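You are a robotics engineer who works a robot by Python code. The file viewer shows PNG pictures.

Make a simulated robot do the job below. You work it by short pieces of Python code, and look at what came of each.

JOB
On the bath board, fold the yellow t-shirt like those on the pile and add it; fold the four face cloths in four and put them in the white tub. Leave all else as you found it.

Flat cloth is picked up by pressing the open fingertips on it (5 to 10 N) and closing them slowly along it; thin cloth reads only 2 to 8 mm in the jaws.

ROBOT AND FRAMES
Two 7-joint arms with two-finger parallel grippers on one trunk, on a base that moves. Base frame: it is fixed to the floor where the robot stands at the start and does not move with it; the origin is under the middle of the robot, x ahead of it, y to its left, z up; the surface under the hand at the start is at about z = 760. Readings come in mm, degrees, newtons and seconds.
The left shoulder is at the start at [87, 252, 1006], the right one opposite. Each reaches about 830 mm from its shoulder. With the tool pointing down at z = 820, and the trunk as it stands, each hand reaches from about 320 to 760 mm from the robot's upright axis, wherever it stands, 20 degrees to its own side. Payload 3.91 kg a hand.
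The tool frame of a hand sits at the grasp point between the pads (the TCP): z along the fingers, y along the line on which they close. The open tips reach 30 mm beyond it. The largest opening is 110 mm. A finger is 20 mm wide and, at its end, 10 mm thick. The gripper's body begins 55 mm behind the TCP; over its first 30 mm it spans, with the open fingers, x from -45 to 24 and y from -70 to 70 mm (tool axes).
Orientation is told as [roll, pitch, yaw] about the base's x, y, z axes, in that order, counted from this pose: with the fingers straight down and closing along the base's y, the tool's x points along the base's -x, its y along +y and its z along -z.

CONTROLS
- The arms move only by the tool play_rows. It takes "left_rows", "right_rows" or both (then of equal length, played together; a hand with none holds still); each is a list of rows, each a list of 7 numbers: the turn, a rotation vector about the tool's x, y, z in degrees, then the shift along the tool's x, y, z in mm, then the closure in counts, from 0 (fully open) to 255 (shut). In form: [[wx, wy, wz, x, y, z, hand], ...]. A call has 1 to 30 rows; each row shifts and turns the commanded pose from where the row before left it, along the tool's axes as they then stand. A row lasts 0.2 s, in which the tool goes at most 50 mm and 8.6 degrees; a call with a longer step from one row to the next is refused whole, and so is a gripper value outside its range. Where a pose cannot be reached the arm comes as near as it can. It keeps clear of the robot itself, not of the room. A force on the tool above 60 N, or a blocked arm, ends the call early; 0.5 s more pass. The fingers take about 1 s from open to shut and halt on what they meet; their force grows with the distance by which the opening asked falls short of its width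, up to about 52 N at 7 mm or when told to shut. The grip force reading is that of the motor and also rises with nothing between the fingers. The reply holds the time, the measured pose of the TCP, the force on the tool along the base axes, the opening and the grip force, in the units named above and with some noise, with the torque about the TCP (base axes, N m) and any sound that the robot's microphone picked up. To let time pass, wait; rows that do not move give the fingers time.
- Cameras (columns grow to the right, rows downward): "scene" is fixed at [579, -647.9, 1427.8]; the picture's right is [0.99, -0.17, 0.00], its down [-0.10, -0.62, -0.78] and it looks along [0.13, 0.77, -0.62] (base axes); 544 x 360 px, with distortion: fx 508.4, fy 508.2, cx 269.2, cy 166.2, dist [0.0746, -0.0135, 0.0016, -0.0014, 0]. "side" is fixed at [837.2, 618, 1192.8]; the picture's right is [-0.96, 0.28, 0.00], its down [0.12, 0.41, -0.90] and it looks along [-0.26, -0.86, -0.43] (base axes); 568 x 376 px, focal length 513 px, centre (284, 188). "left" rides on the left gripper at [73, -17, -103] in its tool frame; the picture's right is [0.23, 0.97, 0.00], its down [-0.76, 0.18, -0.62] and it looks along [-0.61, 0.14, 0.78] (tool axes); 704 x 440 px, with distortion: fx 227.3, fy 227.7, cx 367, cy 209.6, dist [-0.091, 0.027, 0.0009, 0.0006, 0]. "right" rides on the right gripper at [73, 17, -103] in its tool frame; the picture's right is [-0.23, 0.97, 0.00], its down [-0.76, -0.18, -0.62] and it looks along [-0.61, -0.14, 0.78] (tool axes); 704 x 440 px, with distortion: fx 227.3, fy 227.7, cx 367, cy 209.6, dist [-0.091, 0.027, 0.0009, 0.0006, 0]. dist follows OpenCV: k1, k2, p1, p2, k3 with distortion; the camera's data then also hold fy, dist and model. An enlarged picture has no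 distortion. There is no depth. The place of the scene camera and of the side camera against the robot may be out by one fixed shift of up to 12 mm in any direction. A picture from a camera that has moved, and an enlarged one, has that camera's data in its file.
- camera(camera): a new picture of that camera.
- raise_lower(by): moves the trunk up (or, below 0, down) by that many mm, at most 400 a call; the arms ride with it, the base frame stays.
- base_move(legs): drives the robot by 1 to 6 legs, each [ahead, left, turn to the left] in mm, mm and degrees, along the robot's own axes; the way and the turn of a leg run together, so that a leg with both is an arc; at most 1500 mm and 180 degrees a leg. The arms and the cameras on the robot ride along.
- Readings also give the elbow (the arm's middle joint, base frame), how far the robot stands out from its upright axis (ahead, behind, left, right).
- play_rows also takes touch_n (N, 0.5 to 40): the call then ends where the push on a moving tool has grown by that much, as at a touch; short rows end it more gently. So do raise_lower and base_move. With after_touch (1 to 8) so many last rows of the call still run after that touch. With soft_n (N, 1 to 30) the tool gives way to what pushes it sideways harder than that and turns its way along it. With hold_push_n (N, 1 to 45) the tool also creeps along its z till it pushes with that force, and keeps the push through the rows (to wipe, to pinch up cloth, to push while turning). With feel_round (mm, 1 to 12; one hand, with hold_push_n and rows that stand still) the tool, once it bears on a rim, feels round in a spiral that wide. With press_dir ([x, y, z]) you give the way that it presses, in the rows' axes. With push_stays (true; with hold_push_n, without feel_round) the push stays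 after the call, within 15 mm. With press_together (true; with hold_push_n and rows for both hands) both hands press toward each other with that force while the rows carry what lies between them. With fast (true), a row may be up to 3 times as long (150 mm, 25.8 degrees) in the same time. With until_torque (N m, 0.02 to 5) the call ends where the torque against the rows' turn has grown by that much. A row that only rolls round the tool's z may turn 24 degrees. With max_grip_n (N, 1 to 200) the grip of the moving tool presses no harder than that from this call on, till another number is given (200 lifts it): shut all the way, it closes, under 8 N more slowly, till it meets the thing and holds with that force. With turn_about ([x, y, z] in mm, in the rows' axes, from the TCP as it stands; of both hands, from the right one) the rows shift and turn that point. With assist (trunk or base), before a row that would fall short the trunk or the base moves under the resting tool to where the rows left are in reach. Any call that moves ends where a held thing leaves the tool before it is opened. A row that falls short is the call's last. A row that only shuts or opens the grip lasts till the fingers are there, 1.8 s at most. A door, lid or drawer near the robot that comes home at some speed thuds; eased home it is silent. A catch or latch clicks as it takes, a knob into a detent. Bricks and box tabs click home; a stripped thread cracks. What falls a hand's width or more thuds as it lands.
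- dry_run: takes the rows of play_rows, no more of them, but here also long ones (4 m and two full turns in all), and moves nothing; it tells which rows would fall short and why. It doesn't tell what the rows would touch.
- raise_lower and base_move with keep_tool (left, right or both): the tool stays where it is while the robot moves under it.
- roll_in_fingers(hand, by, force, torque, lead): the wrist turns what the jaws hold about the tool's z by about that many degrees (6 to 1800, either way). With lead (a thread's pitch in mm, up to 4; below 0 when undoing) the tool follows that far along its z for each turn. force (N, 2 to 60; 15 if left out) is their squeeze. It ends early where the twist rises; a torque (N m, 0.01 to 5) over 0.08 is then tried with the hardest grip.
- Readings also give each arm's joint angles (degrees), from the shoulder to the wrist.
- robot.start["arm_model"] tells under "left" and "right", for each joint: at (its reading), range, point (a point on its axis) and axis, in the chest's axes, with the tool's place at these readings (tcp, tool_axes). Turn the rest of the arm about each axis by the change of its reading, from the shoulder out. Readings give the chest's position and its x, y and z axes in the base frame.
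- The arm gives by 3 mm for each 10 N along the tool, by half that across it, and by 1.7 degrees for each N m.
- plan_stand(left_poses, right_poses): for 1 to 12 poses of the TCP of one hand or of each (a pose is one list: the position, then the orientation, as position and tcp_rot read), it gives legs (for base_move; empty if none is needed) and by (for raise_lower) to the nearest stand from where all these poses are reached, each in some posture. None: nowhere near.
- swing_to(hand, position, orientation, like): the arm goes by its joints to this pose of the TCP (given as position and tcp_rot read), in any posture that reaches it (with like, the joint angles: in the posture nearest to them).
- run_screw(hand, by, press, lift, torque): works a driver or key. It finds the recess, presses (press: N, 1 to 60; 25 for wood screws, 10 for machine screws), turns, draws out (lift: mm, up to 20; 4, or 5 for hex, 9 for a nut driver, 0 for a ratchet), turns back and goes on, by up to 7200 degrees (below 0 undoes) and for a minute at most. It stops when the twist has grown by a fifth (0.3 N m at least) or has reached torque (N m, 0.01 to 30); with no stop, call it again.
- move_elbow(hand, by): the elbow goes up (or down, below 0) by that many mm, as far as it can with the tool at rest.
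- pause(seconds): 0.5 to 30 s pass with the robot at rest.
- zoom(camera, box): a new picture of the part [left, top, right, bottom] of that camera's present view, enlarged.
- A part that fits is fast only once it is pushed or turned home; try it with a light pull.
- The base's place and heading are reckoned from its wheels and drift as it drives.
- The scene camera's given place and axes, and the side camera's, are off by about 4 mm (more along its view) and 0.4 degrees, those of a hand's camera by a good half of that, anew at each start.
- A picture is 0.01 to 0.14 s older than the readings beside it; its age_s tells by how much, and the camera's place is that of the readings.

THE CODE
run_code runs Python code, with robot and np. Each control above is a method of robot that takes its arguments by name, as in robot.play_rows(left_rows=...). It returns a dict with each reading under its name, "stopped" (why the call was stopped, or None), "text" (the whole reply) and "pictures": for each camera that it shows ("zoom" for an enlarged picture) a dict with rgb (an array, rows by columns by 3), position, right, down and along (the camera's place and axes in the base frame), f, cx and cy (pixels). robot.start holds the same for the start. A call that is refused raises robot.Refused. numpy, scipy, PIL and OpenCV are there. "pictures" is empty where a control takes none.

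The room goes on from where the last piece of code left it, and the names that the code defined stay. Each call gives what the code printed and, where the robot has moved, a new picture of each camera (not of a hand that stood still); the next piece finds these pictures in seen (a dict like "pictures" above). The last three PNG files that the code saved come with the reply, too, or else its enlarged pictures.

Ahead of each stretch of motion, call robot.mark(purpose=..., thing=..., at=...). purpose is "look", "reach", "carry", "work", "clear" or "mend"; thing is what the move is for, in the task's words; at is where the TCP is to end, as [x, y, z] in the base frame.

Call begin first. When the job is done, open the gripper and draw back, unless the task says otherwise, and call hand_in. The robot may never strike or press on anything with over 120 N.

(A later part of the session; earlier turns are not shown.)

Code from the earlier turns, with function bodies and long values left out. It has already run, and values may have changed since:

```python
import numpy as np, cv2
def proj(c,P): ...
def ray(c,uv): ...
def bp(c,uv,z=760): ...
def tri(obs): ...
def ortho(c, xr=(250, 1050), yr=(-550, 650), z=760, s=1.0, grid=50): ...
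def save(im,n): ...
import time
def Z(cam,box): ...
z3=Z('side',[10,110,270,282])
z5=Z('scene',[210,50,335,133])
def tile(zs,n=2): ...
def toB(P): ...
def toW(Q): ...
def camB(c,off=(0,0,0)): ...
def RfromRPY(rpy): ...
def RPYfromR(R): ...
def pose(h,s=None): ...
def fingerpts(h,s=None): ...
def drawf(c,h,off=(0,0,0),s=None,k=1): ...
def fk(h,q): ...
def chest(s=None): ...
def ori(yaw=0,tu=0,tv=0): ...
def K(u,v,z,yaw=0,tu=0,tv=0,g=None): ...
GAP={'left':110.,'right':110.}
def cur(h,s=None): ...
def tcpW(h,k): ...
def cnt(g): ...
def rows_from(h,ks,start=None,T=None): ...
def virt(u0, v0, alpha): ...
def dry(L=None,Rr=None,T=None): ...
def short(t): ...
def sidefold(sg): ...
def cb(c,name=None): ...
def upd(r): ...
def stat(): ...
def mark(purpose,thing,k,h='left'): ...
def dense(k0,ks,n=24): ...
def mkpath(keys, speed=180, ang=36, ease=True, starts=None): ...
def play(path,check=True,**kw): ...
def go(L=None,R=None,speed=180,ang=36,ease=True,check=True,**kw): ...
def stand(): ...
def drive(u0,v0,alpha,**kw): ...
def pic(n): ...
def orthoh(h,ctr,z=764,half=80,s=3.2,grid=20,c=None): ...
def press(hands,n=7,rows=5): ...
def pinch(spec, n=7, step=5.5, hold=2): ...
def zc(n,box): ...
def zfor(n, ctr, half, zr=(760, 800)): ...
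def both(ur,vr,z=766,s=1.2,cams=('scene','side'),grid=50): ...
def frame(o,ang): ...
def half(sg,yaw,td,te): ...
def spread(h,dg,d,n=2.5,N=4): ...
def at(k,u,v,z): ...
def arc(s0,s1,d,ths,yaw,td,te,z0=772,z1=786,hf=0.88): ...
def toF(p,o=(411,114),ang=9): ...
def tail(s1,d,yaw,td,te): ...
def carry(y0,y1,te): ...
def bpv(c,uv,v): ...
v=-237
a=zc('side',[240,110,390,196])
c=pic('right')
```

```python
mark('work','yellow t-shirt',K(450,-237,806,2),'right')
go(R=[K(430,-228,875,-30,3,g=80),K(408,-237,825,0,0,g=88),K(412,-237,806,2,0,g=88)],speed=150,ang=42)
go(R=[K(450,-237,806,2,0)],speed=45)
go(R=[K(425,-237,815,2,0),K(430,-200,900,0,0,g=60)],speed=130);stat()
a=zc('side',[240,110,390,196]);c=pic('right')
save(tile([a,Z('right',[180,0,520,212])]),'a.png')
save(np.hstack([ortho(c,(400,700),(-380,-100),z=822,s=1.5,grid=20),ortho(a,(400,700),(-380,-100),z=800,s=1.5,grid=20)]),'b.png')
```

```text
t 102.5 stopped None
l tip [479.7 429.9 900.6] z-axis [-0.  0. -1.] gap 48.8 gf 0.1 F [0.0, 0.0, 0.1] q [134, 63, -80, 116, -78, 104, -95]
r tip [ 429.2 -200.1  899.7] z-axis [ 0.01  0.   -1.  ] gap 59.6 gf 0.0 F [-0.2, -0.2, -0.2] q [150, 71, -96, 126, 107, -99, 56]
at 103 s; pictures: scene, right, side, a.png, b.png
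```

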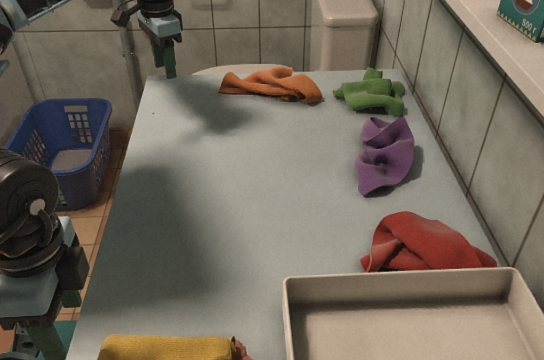

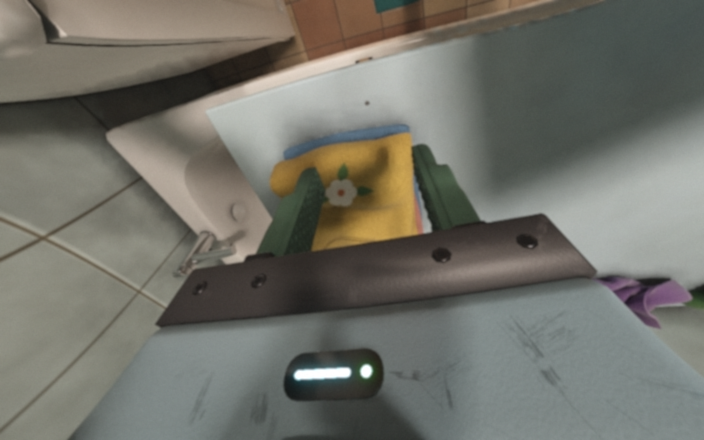

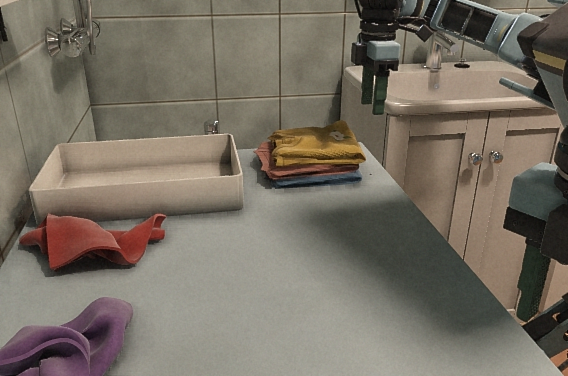

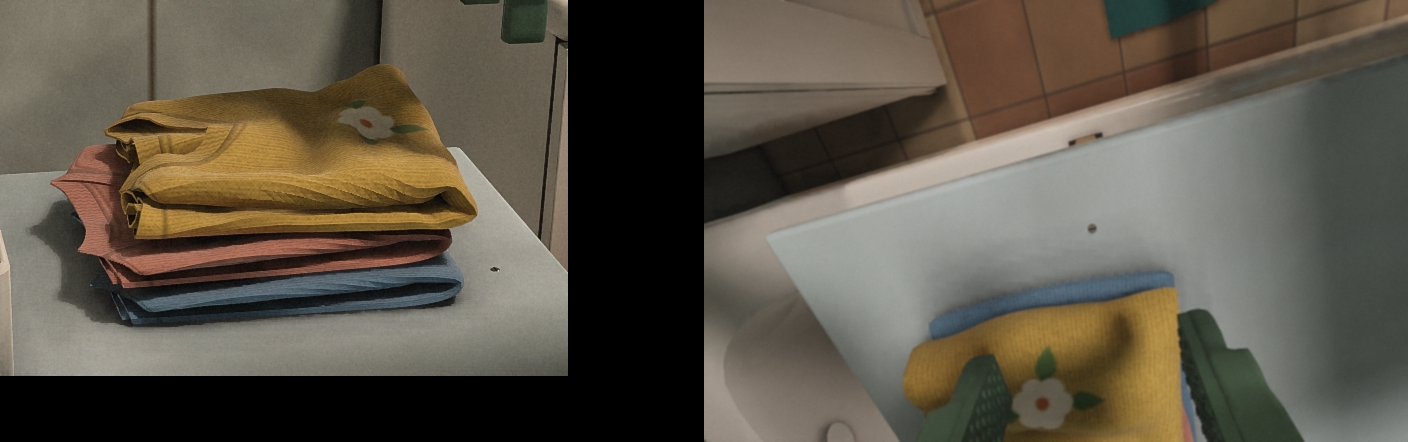

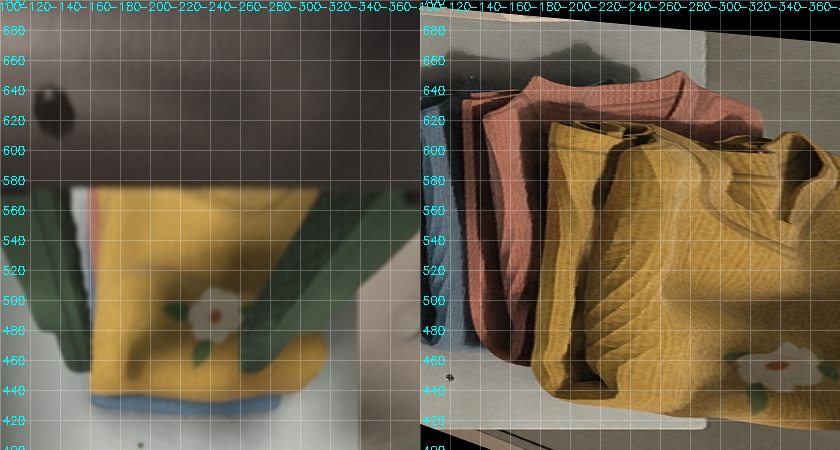

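```python
zr=camB(Z('right',[180,0,520,212]))
print(tri([(a,(392,66)),(zr,(215,385))]),tri([(a,(367,124)),(zr,(339,404))]))
for nm,uv,v in(('corner',(390,66),-300),('collar R',(107,130),-290),('left nose',(477,218),-162),('left top',(445,180),-175),('hem L',(135,238),-163),('top L',(150,170),-185)):
    print(nm,np.round(bpv(a,uv,v)))
save(Z('right',[250,110,440,250])['rgb'],'a.png')
```

```text
(array([ 452.2397553 , -294.97170325,  846.76481157]), [3.1793044702942637, 3.179304470294242]) (array([ 482.7704724 , -239.54894786,  835.07469129]), [0.8996909083447681, 0.8996909083446786])
corner [ 455. -300.  847.]
collar R [ 619. -290.  822.]
left nose [ 445. -162.  810.]
left top [ 459. -175.  827.]
hem L [ 622. -163.  811.]
top L [ 611. -185.  838.]
at 103 s; pictures: a.png
```

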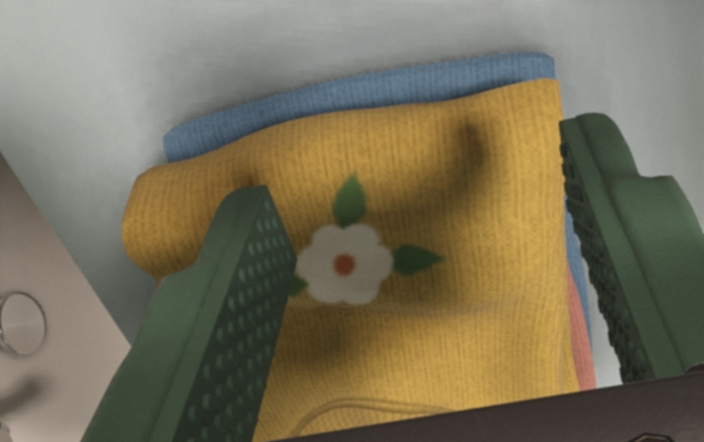

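```python
mark('work','yellow t-shirt',K(480,-247,812,0),'right')
go(R=[K(456,-243,872,0,0,g=80),K(463,-247,835,0,0,g=80),K(466,-247,816,0,0,g=80)],speed=90);stat()
go(R=[K(472,-247,811,0),K(482,-247,812,0)],speed=30,ease=False);stat()
go(R=[K(484,-245,850,0),K(500,-120,905,0,g=50)],speed=160);stat()
a=zc('side',[240,110,390,196]);c=pic('right')
save(tile([a,Z('right',[60,0,400,212])]),'a.png')
```

```text
t 104.8 stopped None
l tip [479.7 430.  900.5] z-axis [-0.  0. -1.] gap 48.8 gf 0.0 F [0.0, 0.2, 0.2] q [134, 63, -80, 116, -78, 104, -95]
r tip [ 465.8 -247.2  816.1] z-axis [-0.  0. -1.] gap 79.4 gf 0.1 F [-0.1, -0.1, 1.1] q [139, 75, -100, 119, 95, -91, 44]
t 106.0 stopped None
l tip [479.5 430.1 900.5] z-axis [-0.  0. -1.] gap 48.8 gf 0.1 F [0.0, 0.1, 0.0] q [134, 63, -80, 116, -78, 104, -95]
r tip [ 481.5 -247.3  812.2] z-axis [-0.   -0.01 -1.  ] gap 79.4 gf 0.0 F [-2.5, 0.2, 2.8] q [138, 72, -100, 116, 94, -90, 44]
t 108.1 stopped None
l tip [479.7 429.8 900.5] z-axis [-0.  0. -1.] gap 48.8 gf 0.1 F [-0.1, 0.2, 0.2] q [134, 62, -79, 116, -78, 104, -95]
r tip [ 500.8 -120.5  904.8] z-axis [ 0.  0. -1.] gap 49.4 gf 0.2 F [-0.1, -0.1, 0.0] q [147, 52, -95, 112, 106, -96, 61]
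at 108 s; pictures: scene, right, side, a.png
```

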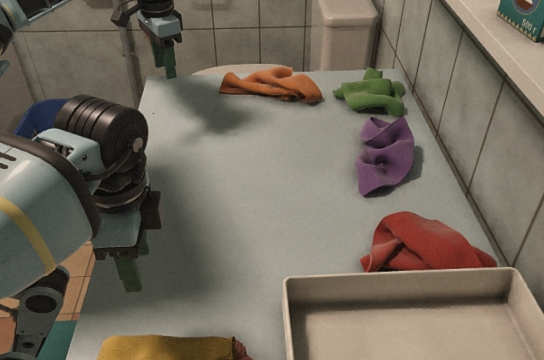

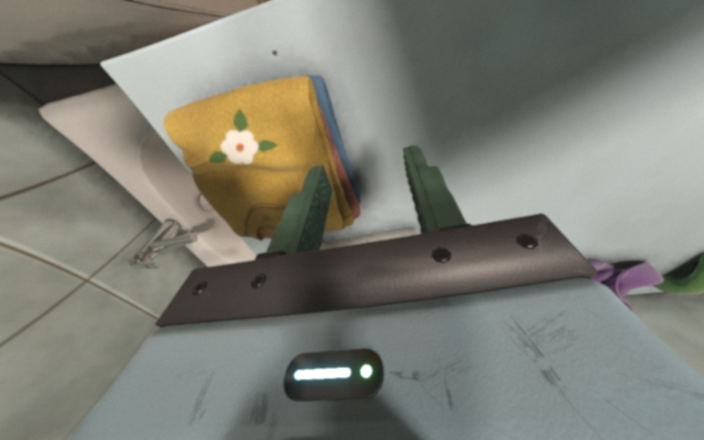

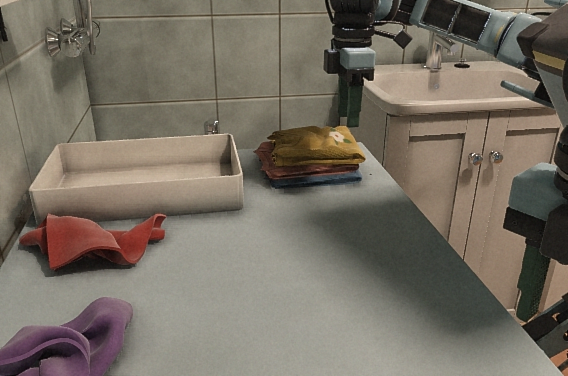

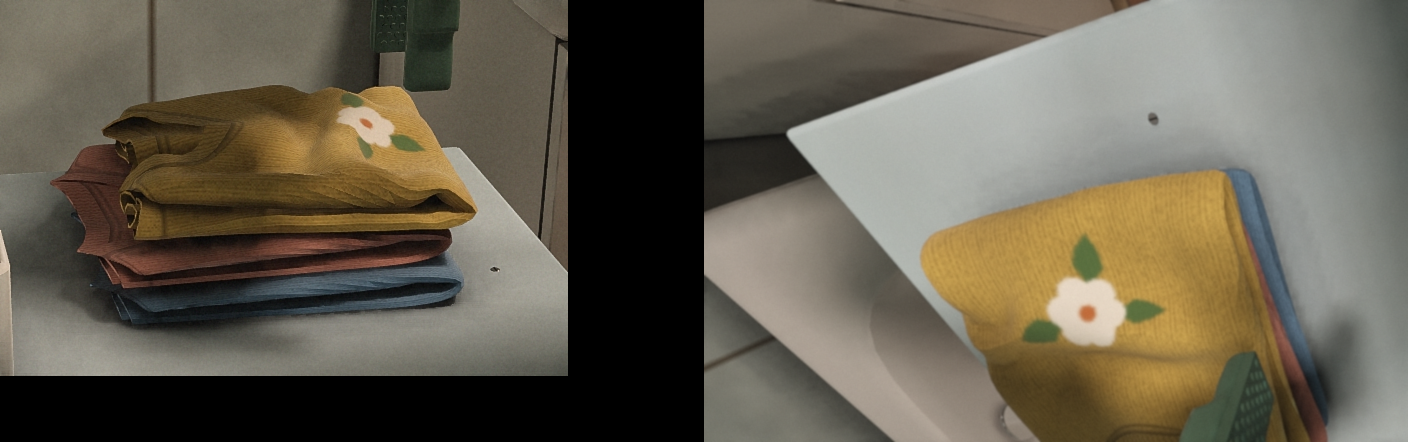

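```python
mark('work','yellow t-shirt',K(595,-240,815,0),'right')
go(R=[K(545,-215,880,0,0,g=78),K(562,-240,842,0,0,g=84),K(566,-240,817,0,0,g=84)],speed=130)
go(R=[K(578,-240,815,0),K(590,-240,815,0)],speed=30,ease=False);stat()
go(R=[K(590,-238,860,0),K(540,-110,915,0,g=50)],speed=160);stat()
a=zc('side',[240,110,390,196]);c=pic('right')
save(tile([a,Z('right',[60,0,400,212])]),'a.png')
```

```text
t 111.9 stopped None
l tip [479.7 430.  900.5] z-axis [-0.  0. -1.] gap 48.8 gf 0.1 F [-0.1, 0.1, 0.0] q [134, 63, -80, 116, -78, 104, -95]
r tip [ 589.7 -239.5  815.3] z-axis [ 0.    0.01 -1.  ] gap 82.4 gf 0.0 F [-0.9, 0.1, 1.0] q [135, 56, -100, 91, 96, -88, 34]
t 114.4 stopped None
l tip [479.7 430.1 900.4] z-axis [-0.  0. -1.] gap 48.8 gf 0.0 F [-0.2, 0.1, 0.1] q [134, 63, -80, 116, -78, 104, -95]
r tip [ 540.7 -109.8  914.7] z-axis [-0. -0. -1.] gap 49.4 gf 0.0 F [-0.2, 0.1, -0.2] q [146, 46, -95, 102, 106, -96, 57]
at 114 s; pictures: scene, right, side, a.png
```

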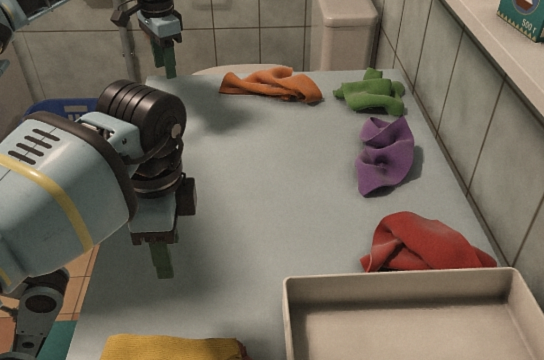

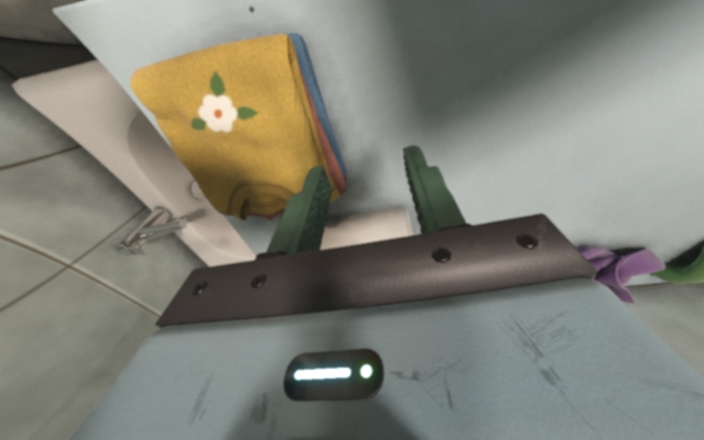

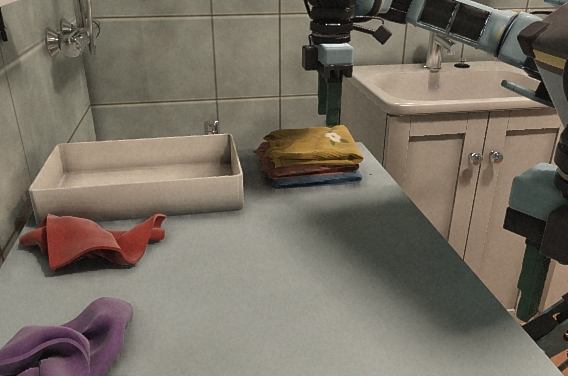

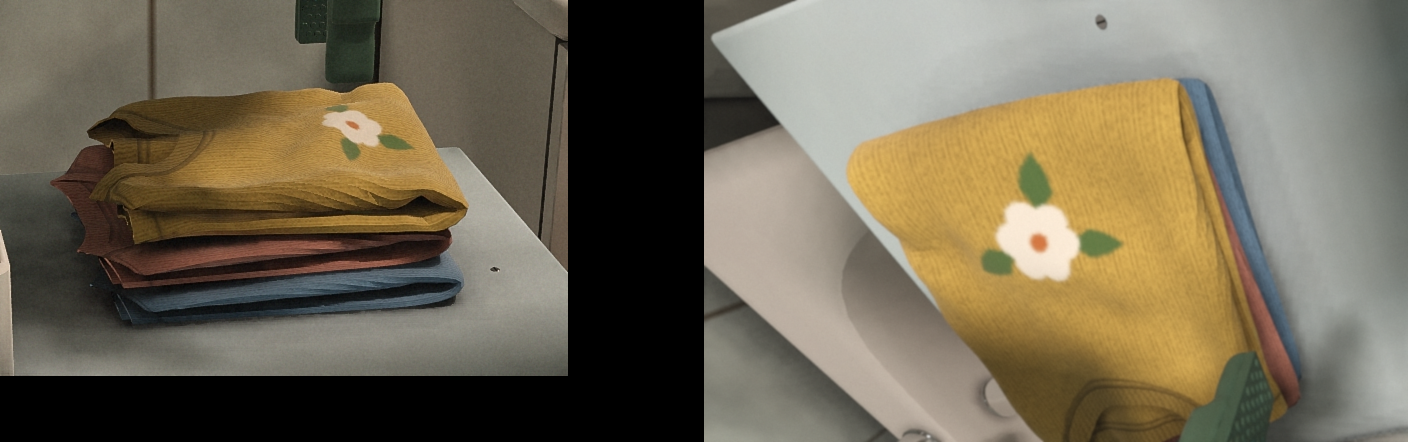

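```python
print('tub rim',np.round(bp(cb(z3,'side'),[[505,141],[46,172],[482,54],[105,76]],834)))
k=K(620,570,930,0,20,0,g=40)
mark('reach','orange face cloth',k,'left')
drive(72,200,0)
go(L=[k],speed=200);stat()
LA=[pic('left')]
z=zc('scene',[205,50,335,136]);LA.append(camB(Z('left',[220,40,520,228])))
save(tile([z,LA[1]]),'a.png')
save(np.hstack([ortho(LA[0],(520,900),(420,700),z=775,s=1.6,grid=20),ortho(z,(520,900),(420,700),z=775,s=1.6,grid=20)]),'b.png')
```

```text
tub rim [[ 694.  -83.  834.]
 [1035.  -83.  834.]
 [ 697. -289.  834.]
 [1037. -287.  834.]]
stand [ 7.280e+01  2.019e+02 -1.000e-01] None
t 117.8 stopped None
l tip [620.2 570.4 930.6] z-axis [ 0.34  0.   -0.94] gap 40.8 gf 0.1 F [-0.1, -0.1, 0.2] q [133, 67, -76, 108, -94, 94, -139]
r tip [586.2 -29.9 914.3] z-axis [-0. -0. -1.] gap 49.4 gf 0.0 F [-0.2, -0.1, -0.1] q [146, 46, -95, 102, 106, -96, 57]
at 118 s; pictures: scene, right, left, side, a.png, b.png
```

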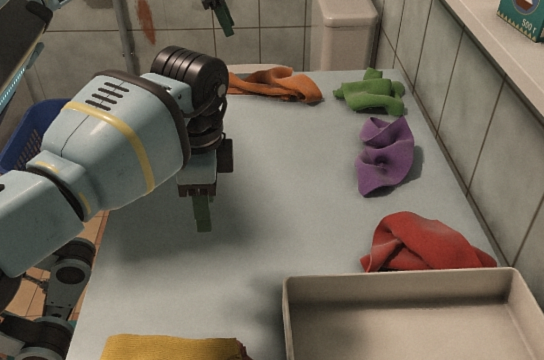

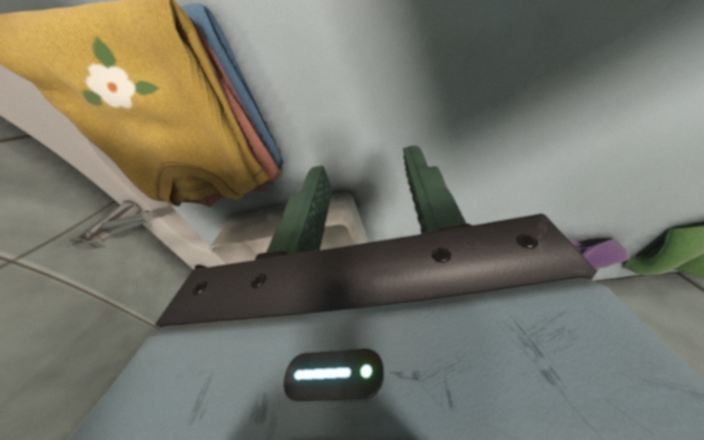

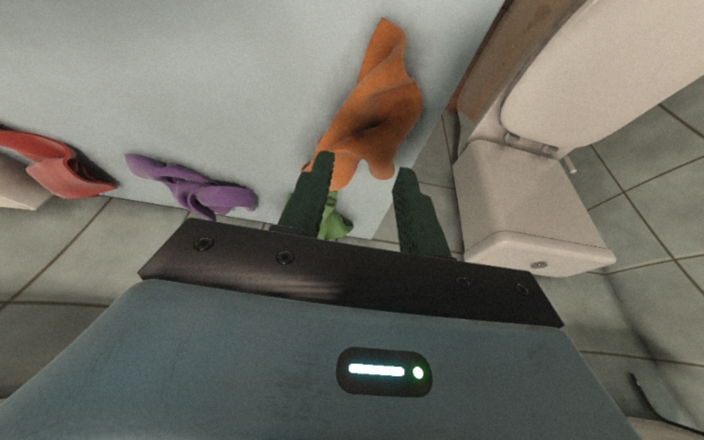

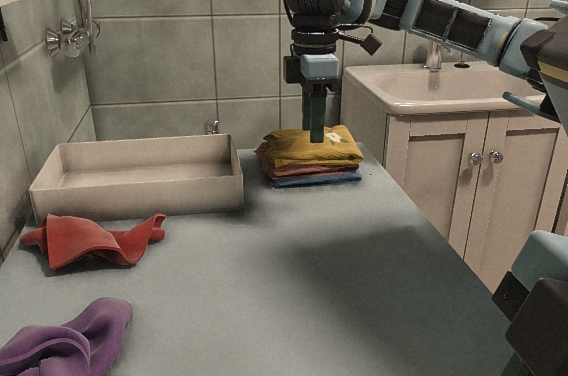

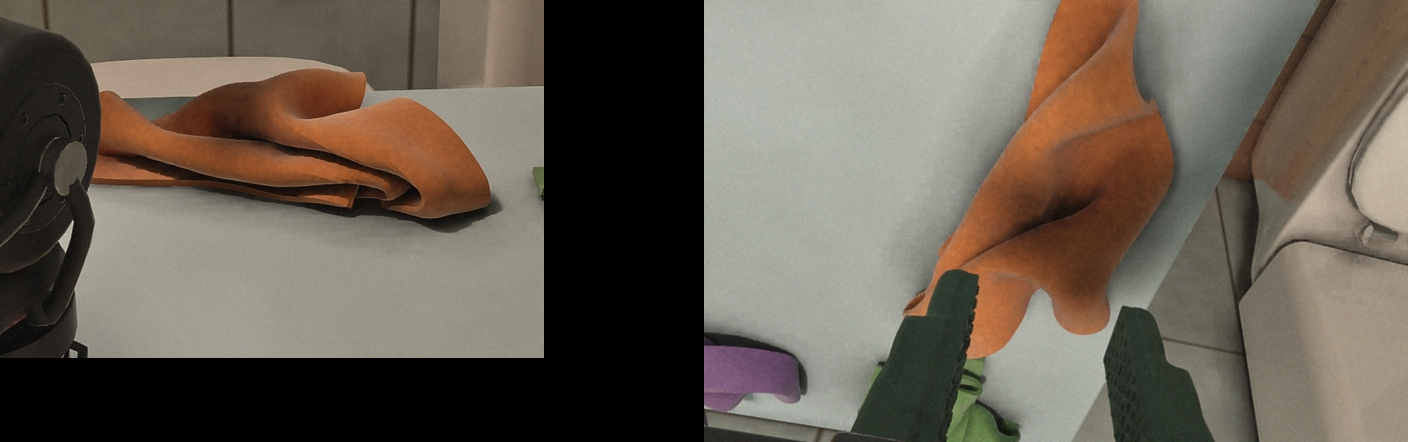

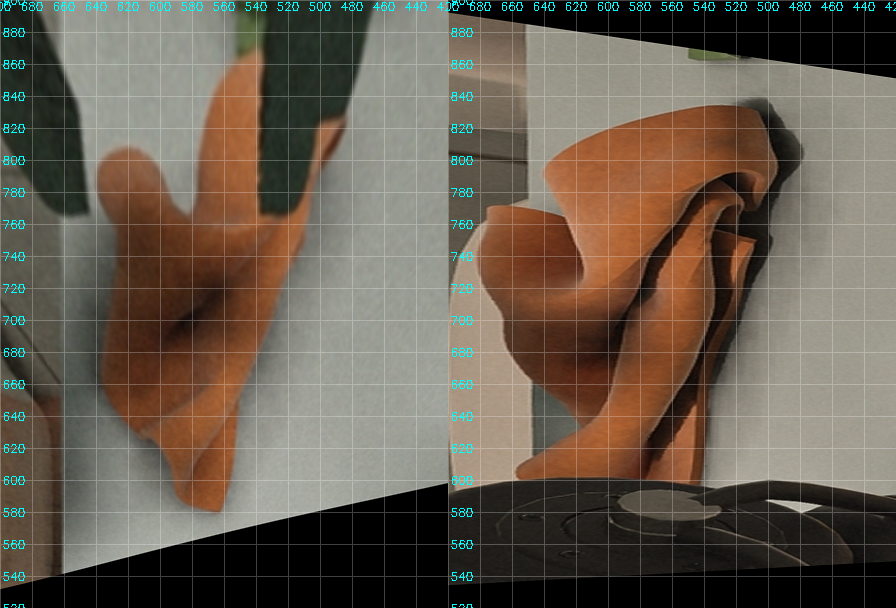

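```python
zl=camB(Z('left',[325,8,445,120]));zs5=cb(z5,'scene')
im=cv2.resize(z5['rgb'][60:240,20:290],None,fx=2.4,fy=2.4,interpolation=cv2.INTER_CUBIC)
save(tile([zl,{'rgb':im}]),'a.png')
print(zl['rgb'].shape)
```

```text
(442, 704, 3)
at 118 s; pictures: a.png
```

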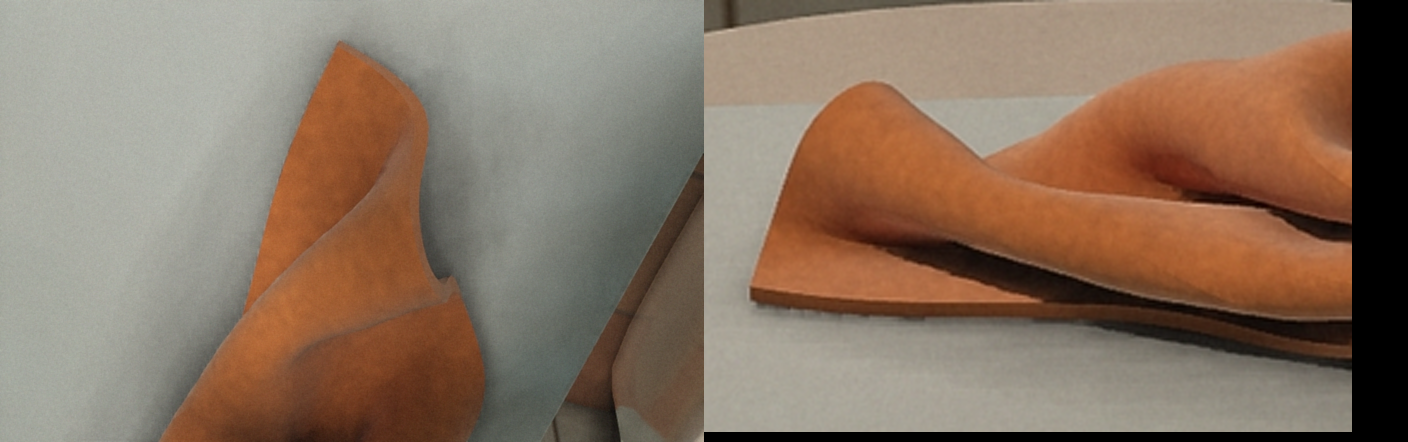

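```python
print(tri([(zl,(341,44)),(zs5,(40,181))]),tri([(zl,(420,140)),(zs5,(90,95))]),tri([(zl,(405,88)),(zs5,(58,130))]))
k=K(566,578,805,0,48,0,g=46)
mark('reach','orange face cloth',K(602,578,773,0,48,0),'left')
for kk in ([k,K(602,578,773,0,48,0)],):
    print(short(dry(kk)))
for kk in(K(600,300,1190,0,45,0),K(600,250,1190,90,0,-45),K(580,220,1200,0,70,0),K(600,300,1150,90,0,-20),K(620,200,1200,-45,45,-45),K(600,250,1200,0,20,0)):
    print(short(dry([K(600,450,1000,0,30),kk])))
```

```text
(array([579.25610887, 563.29207905, 770.12795244]), [2.372521035240437, 2.372521035240405]) (array([596.54324013, 588.38176327, 805.35567286]), [12.28708676827547, 12.287086768275422]) (array([584.33823419, 581.14078688, 790.7184004 ]), [4.321678269219553, 4.32167826921935])
every row is in reach
every row is in reach
every row is in reach
left hand would fall short: row 2 (row 2: the arm would meet the robot's body; short by 154.0 mm and 21.0 degrees
every row is in reach
every row is in reach
every row is in reach
at 118 s; pictures: scene, side
```

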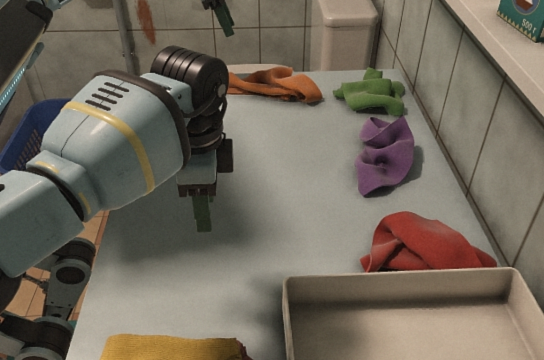

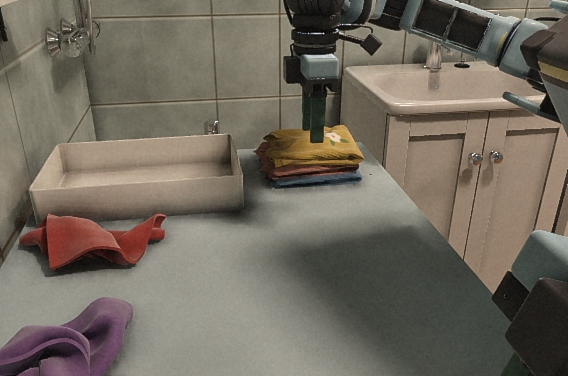

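```python
go(L=[K(570,576,860,0,36,0,g=46),K(560,578,795,0,48,0,g=46)],speed=160);stat()
def markpts(c,pts,col=(0,255,255)):
    im=c['rgb'].copy()
    for p in pts:
        uv=proj(c,np.array(p,float));cv2.circle(im,tuple(np.round(uv).astype(int)),3,col,1)
    return im
def ghost(c,k,im=None,col=(255,0,0)):
    im=c['rgb'].copy() if im is None else im
    g=k['g']/2
    for sg in(1,-1):
        Q=np.array([k['p']+k['R']@np.array([x,sg*y,z]) for z in(0,-30) for x,y in((-10,g),(10,g),(10,g+10),(-10,g+10))]);uv=proj(c,Q)
        for a,b in((0,1),(1,2),(2,3),(3,0),(0,4),(1,5),(2,6),(3,7)):
            cv2.line(im,tuple(np.round(uv[a]*16).astype(int)),tuple(np.round(uv[b]*16).astype(int)),col,1,cv2.LINE_AA,4)
    return im
zl2=camB(Z('left',[270,80,470,205]));k=K(602,578,773,0,48,0,g=46)
save(tile([{'rgb':ghost(zl2,k,markpts(zl2,[(579,563,770)]))},{'rgb':ghost(zl,k)}]),'a.png')
```

```text
t 119.7 stopped None
l tip [559.5 576.4 794.2] z-axis [ 0.74 -0.01 -0.67] gap 46.0 gf 0.0 F [-0.3, -0.1, 0.1] q [108, 91, -88, 140, -146, 54, -111]
r tip [586.2 -29.9 914.3] z-axis [-0. -0. -1.] gap 49.4 gf 0.1 F [-0.4, -0.1, -0.2] q [146, 46, -95, 102, 106, -96, 57]
at 120 s; pictures: scene, left, side, a.png
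```

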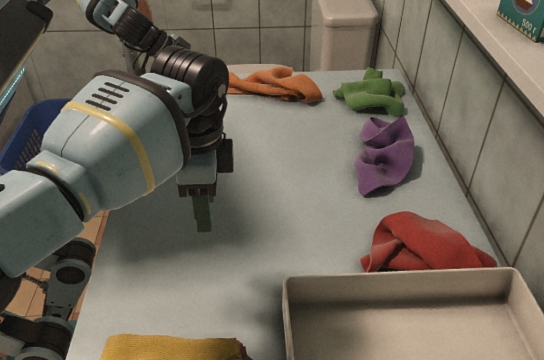

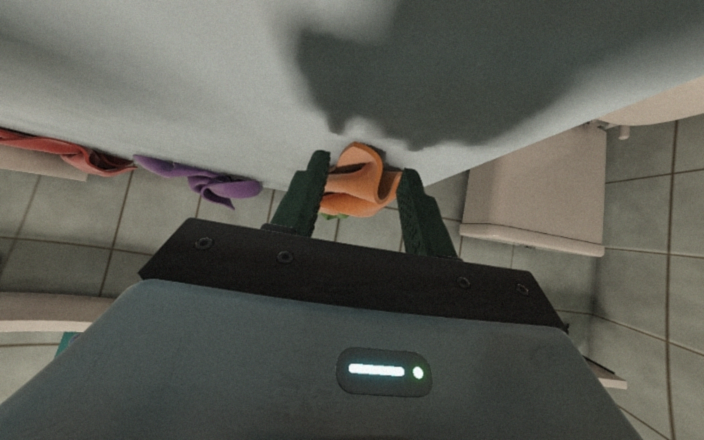

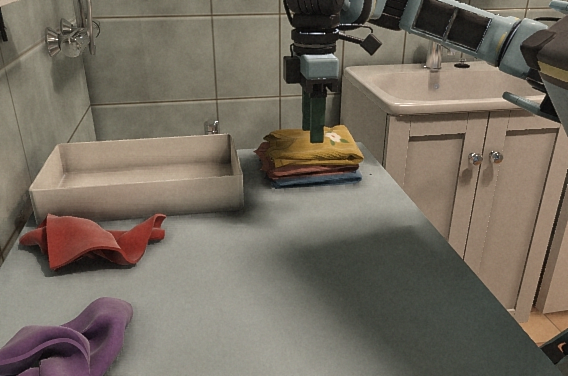

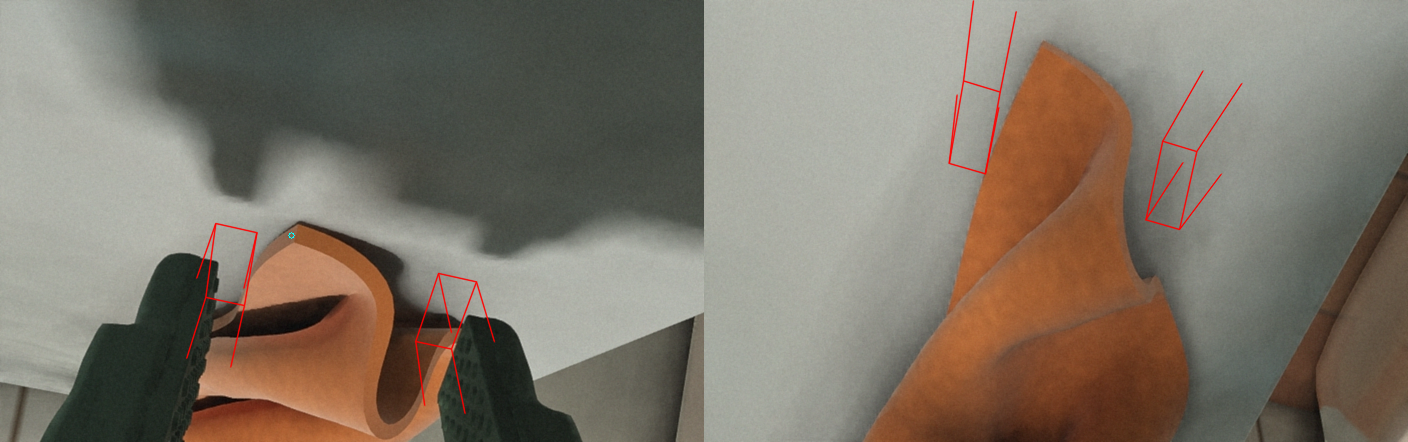

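```python
def shut(hands,rows=2):
    for h in hands: GAP[h]=0.
    return upd(robot.play_rows(**{h+'_rows':[[0,0,0,0,0,0,255]]*rows for h in hands}))
go(L=[K(585,579,777,0,48,0,g=46),K(603,579,772.5,0,48,0,g=46)],speed=70);stat()
shut(['left']);stat()
save(tile([Z('left',[270,80,470,205]),Z('scene',[205,50,335,136])]),'a.png')
```

```text
t 121.1 stopped None
l tip [603.9 580.1 772.7] z-axis [ 0.74  0.   -0.67] gap 46.0 gf 0.0 F [-0.4, 0.0, 0.0] q [106, 84, -88, 131, -148, 52, -112]
r tip [586.2 -29.8 914.3] z-axis [-0. -0. -1.] gap 49.4 gf 0.1 F [-0.3, -0.1, -0.1] q [146, 46, -95, 102, 106, -96, 57]
t 122.0 stopped None
l tip [604.  579.7 774.7] z-axis [ 0.74  0.   -0.67] gap 3.6 gf 51.9 F [0.3, -0.3, 3.0] q [107, 84, -88, 131, -148, 52, -112]
r tip [586.  -29.9 914.3] z-axis [-0. -0. -1.] gap 49.4 gf 0.0 F [-0.3, -0.1, -0.2] q [146, 46, -95, 102, 106, -96, 57]
at 122 s; pictures: scene, left, side, a.png
```

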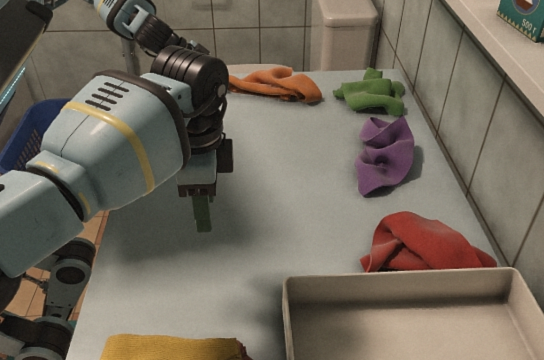

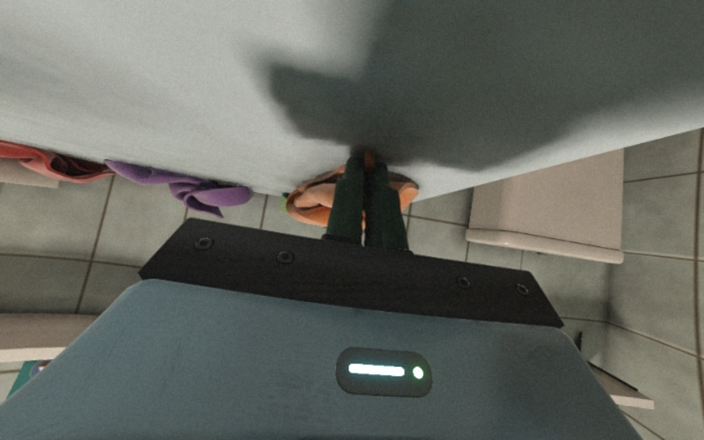

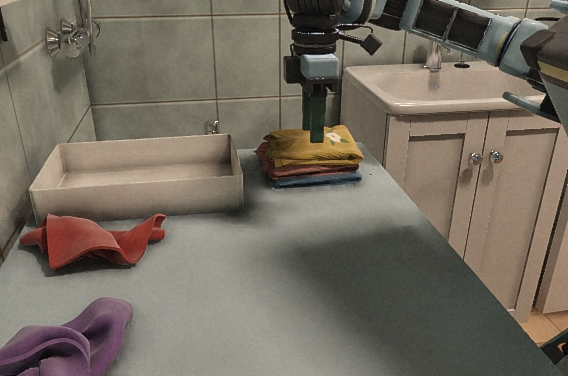

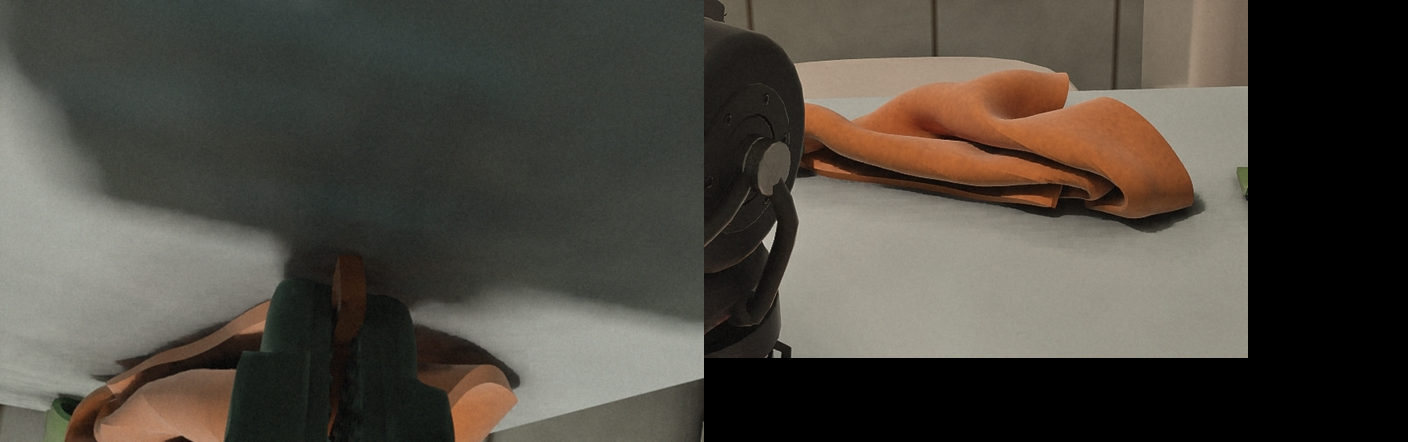

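```python
L=[K(612,572,830,5,40,0),K(625,545,930,45,25,0),K(625,470,1050,110,15,0),K(615,370,1150,180,15,5),K(605,300,1185,250,10,10)]
Rr=[K(590,-30,915,-10,0,5,g=52),K(595,-25,920,-30,0,20,g=55),K(600,-20,925,-50,0,35,g=60),K(605,-10,930,-70,0,50,g=65),K(610,0,935,-90,0,62,g=70)]
print(short(dry(L,Rr)))
mark('carry','orange face cloth',L[-1],'left')
go(L=L,R=Rr,speed=200,ang=41);stat()
save(tile([Z('side',[130,0,480,376]),Z('scene',[130,0,400,260])]),'a.png')
```

```text
left hand would fall short: row 5 (row 5: joint 1, 6 at its end (1 is at the shoulder); short by 23.0 mm and 19.0 degrees
Traceback (most recent call last):
  File "code53", line 6, in <module>
    go(L=L,R=Rr,speed=200,ang=41);stat()
    ~~^^^^^^^^^^^^^^^^^^^^^^^^^^^
  File "code12", line 58, in go
    return play(mkpath(keys,speed,ang,ease),check,**kw)
  File "code12", line 48, in play
    if not t.startswith('every'): raise RuntimeError('DRY: '+t[:700])
                                  ^^^^^^^^^^^^^^^^^^^^^^^^^^^^^^^^^^^
RuntimeError: DRY: left hand would fall short: row 15, 16, 17 (row 15: joint 1, 6 at its end (1 is at the shoulder); short by 7.0 mm and 5.0 degrees; the last pose is in reach with the trunk moved by 50.0 mm; with assist the robot looks for a place from which the rows are in reach)
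at 122 s; pictures: scene, side
```

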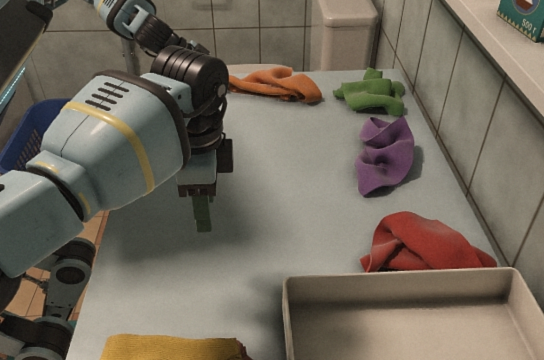

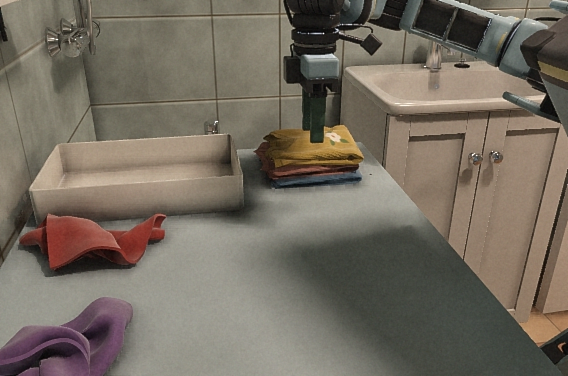

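```python
L=[K(612,572,830,5,42,0),K(625,545,930,45,36,0),K(628,470,1050,105,36,0),K(625,380,1140,165,38,8),K(620,310,1185,210,40,20)]
print(short(dry(L,Rr)))
mark('carry','orange face cloth',L[-1],'left')
go(L=L,R=Rr,speed=200,ang=41);stat()
save(tile([Z('side',[130,0,480,376]),Z('scene',[130,0,400,260])]),'a.png')
```

```text
every row is in reach
t 128.1 stopped None
l tip [ 620.7  310.3 1183.1] z-axis [ 0.63  0.32 -0.71] gap 3.4 gf 51.9 F [0.0, 0.0, -0.1] q [165, 15, -82, 85, -100, 115, 91]
r tip [610.2   0.  935.2] z-axis [ 0.    0.88 -0.47] gap 70.4 gf 0.1 F [-0.2, 0.0, -0.7] q [130, 63, -91, 95, 149, -64, 109]
at 128 s; pictures: scene, right, left, side, a.png
```

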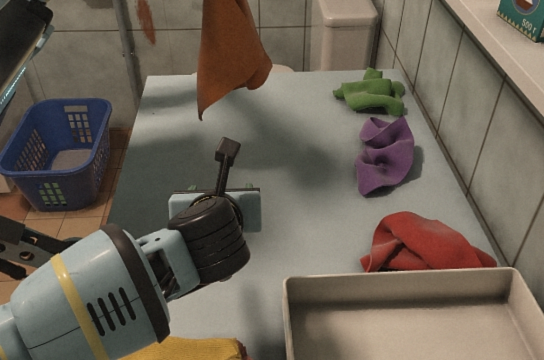

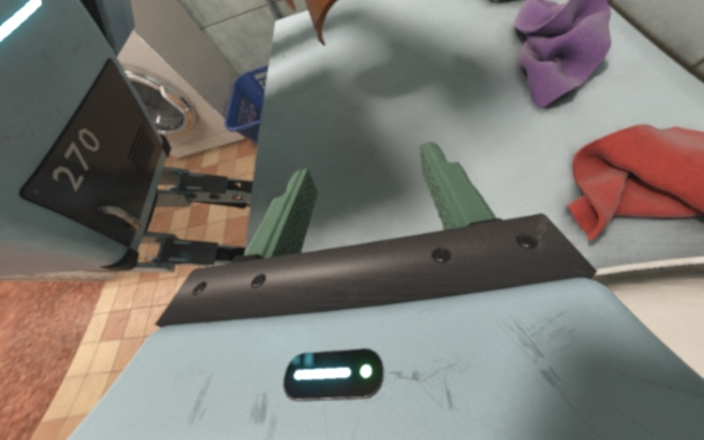

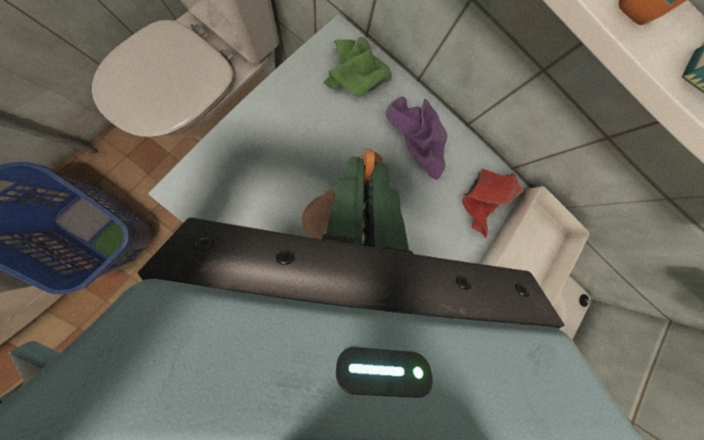

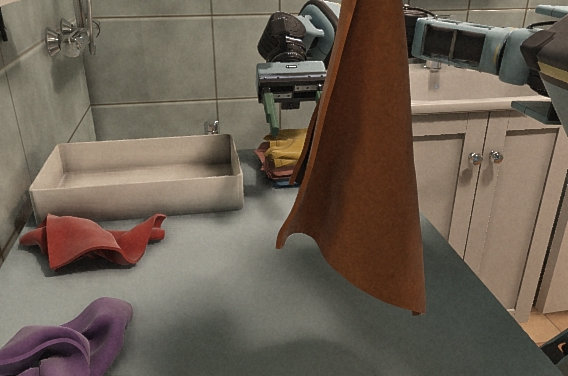

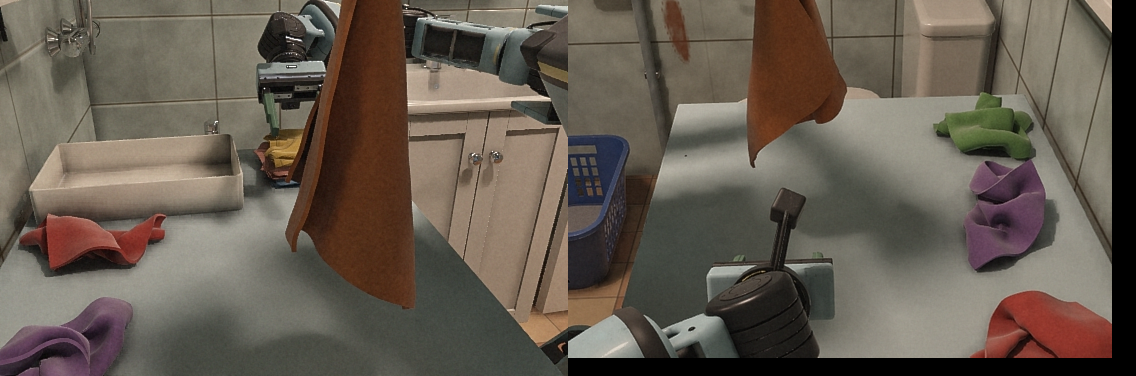

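```python
upd(robot.pause(seconds=2))
a=zc('side',[220,0,500,340]);b=zc('scene',[160,0,310,130]);c=camB(Z('right',[230,0,430,100]));d=camB(Z('left',[270,130,450,250]))
save(tile([a,b,c,d]),'a.png')
```

```text
at 135 s; pictures: scene, side, a.png
```

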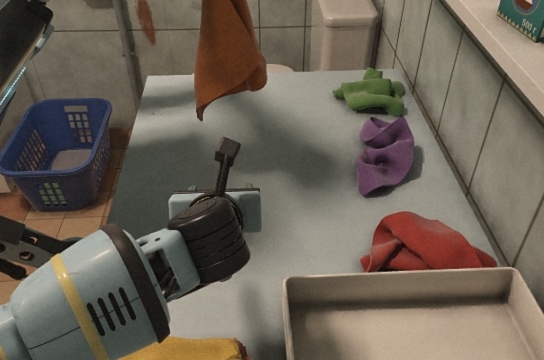

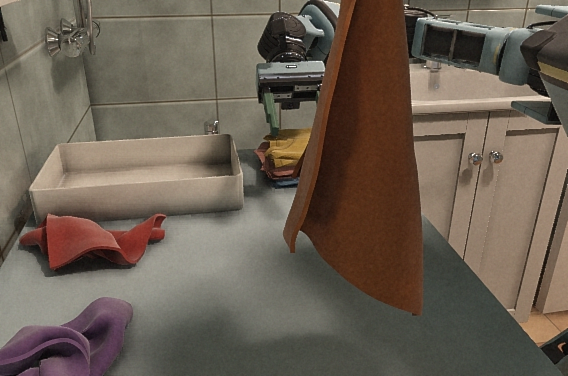

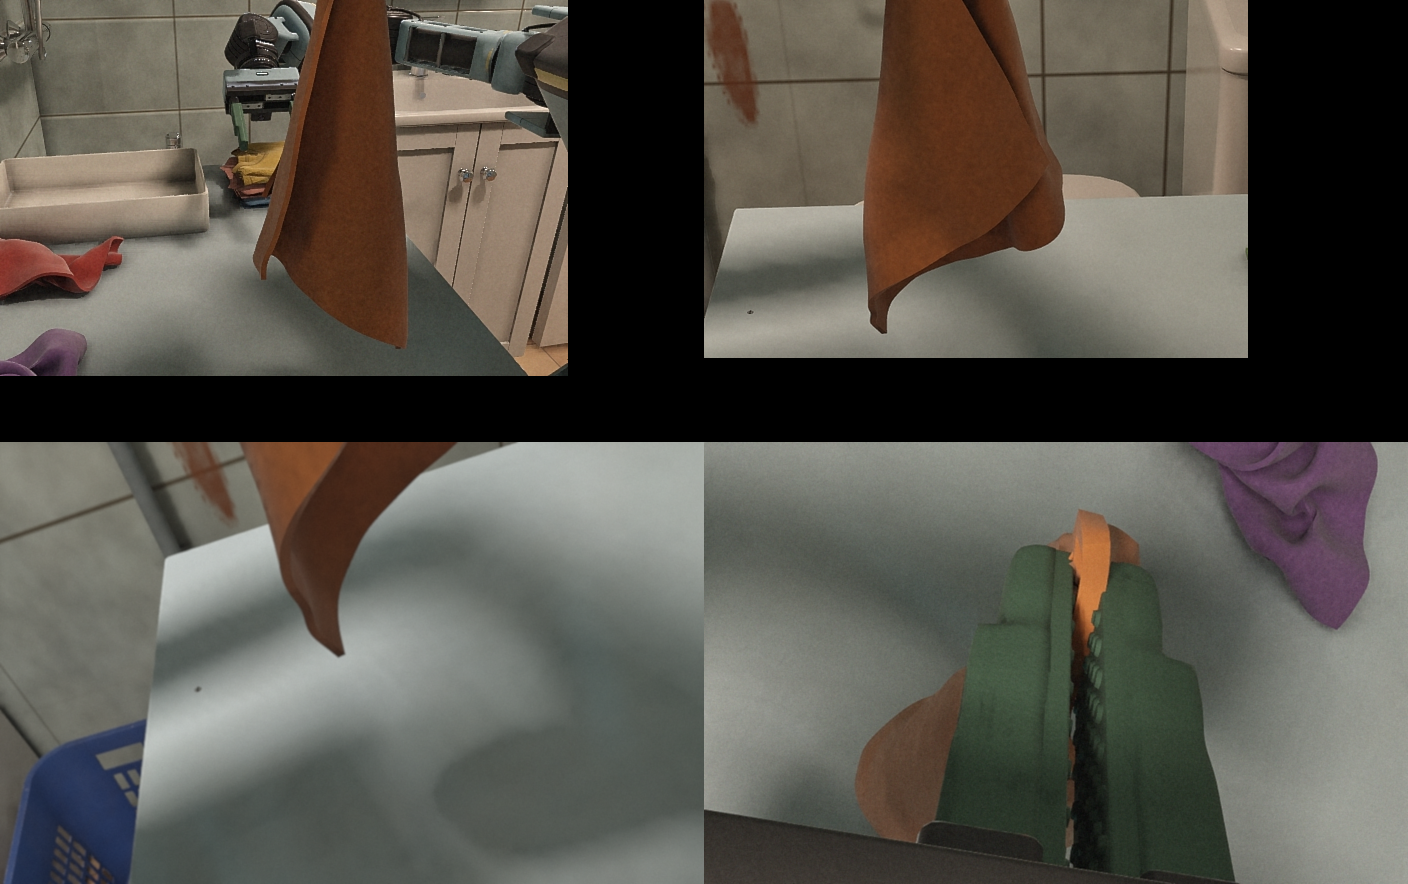

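```python
print(tri([(a,(398,348)),(b,(181,332)),(c,(341,214))]))
P=cur('left')['p'];print(P)
def onsphere(c,uv,P,L):
    d=ray(c,uv);o=c['position']-P;bq=o@d;D=bq*bq-(o@o-L*L)
    return [np.round(c['position']+(-bq+s*np.sqrt(max(D,0)))*d) for s in(-1,1)]
for L_ in(220,235,250):
    print(L_,'Q2',onsphere(b,(343,170),P,L_),'Q1',onsphere(a,(263,279),P,L_))
ims=[]
for i in range(4):
    r=robot.camera(camera='side');ims.append(r['pictures']['side']['rgb'][:,260:450]);print(r.get('time'));time.sleep(0.3)
save(np.hstack(ims),'a.png')
```

```text
(array([554.12286852, 327.85106608, 844.71861951]), [2.047564279348407, 4.480408341595726, 3.862774726806104])
[ 620.66358485  310.19253277 1183.32046311]
220 Q2 [array([ 672.,  127., 1074.]), array([678., 326., 971.])] Q1 [array([698., 419., 994.]), array([698., 419., 994.])]
235 Q2 [array([ 672.,  102., 1086.]), array([678., 350., 959.])] Q1 [array([ 705.,  452., 1016.]), array([692., 386., 973.])]
250 Q2 [array([ 671.,   81., 1097.]), array([679., 372., 948.])] Q1 [array([ 713.,  497., 1045.]), array([684., 341., 943.])]
None
None
None
None
at 135 s; pictures: a.png
```

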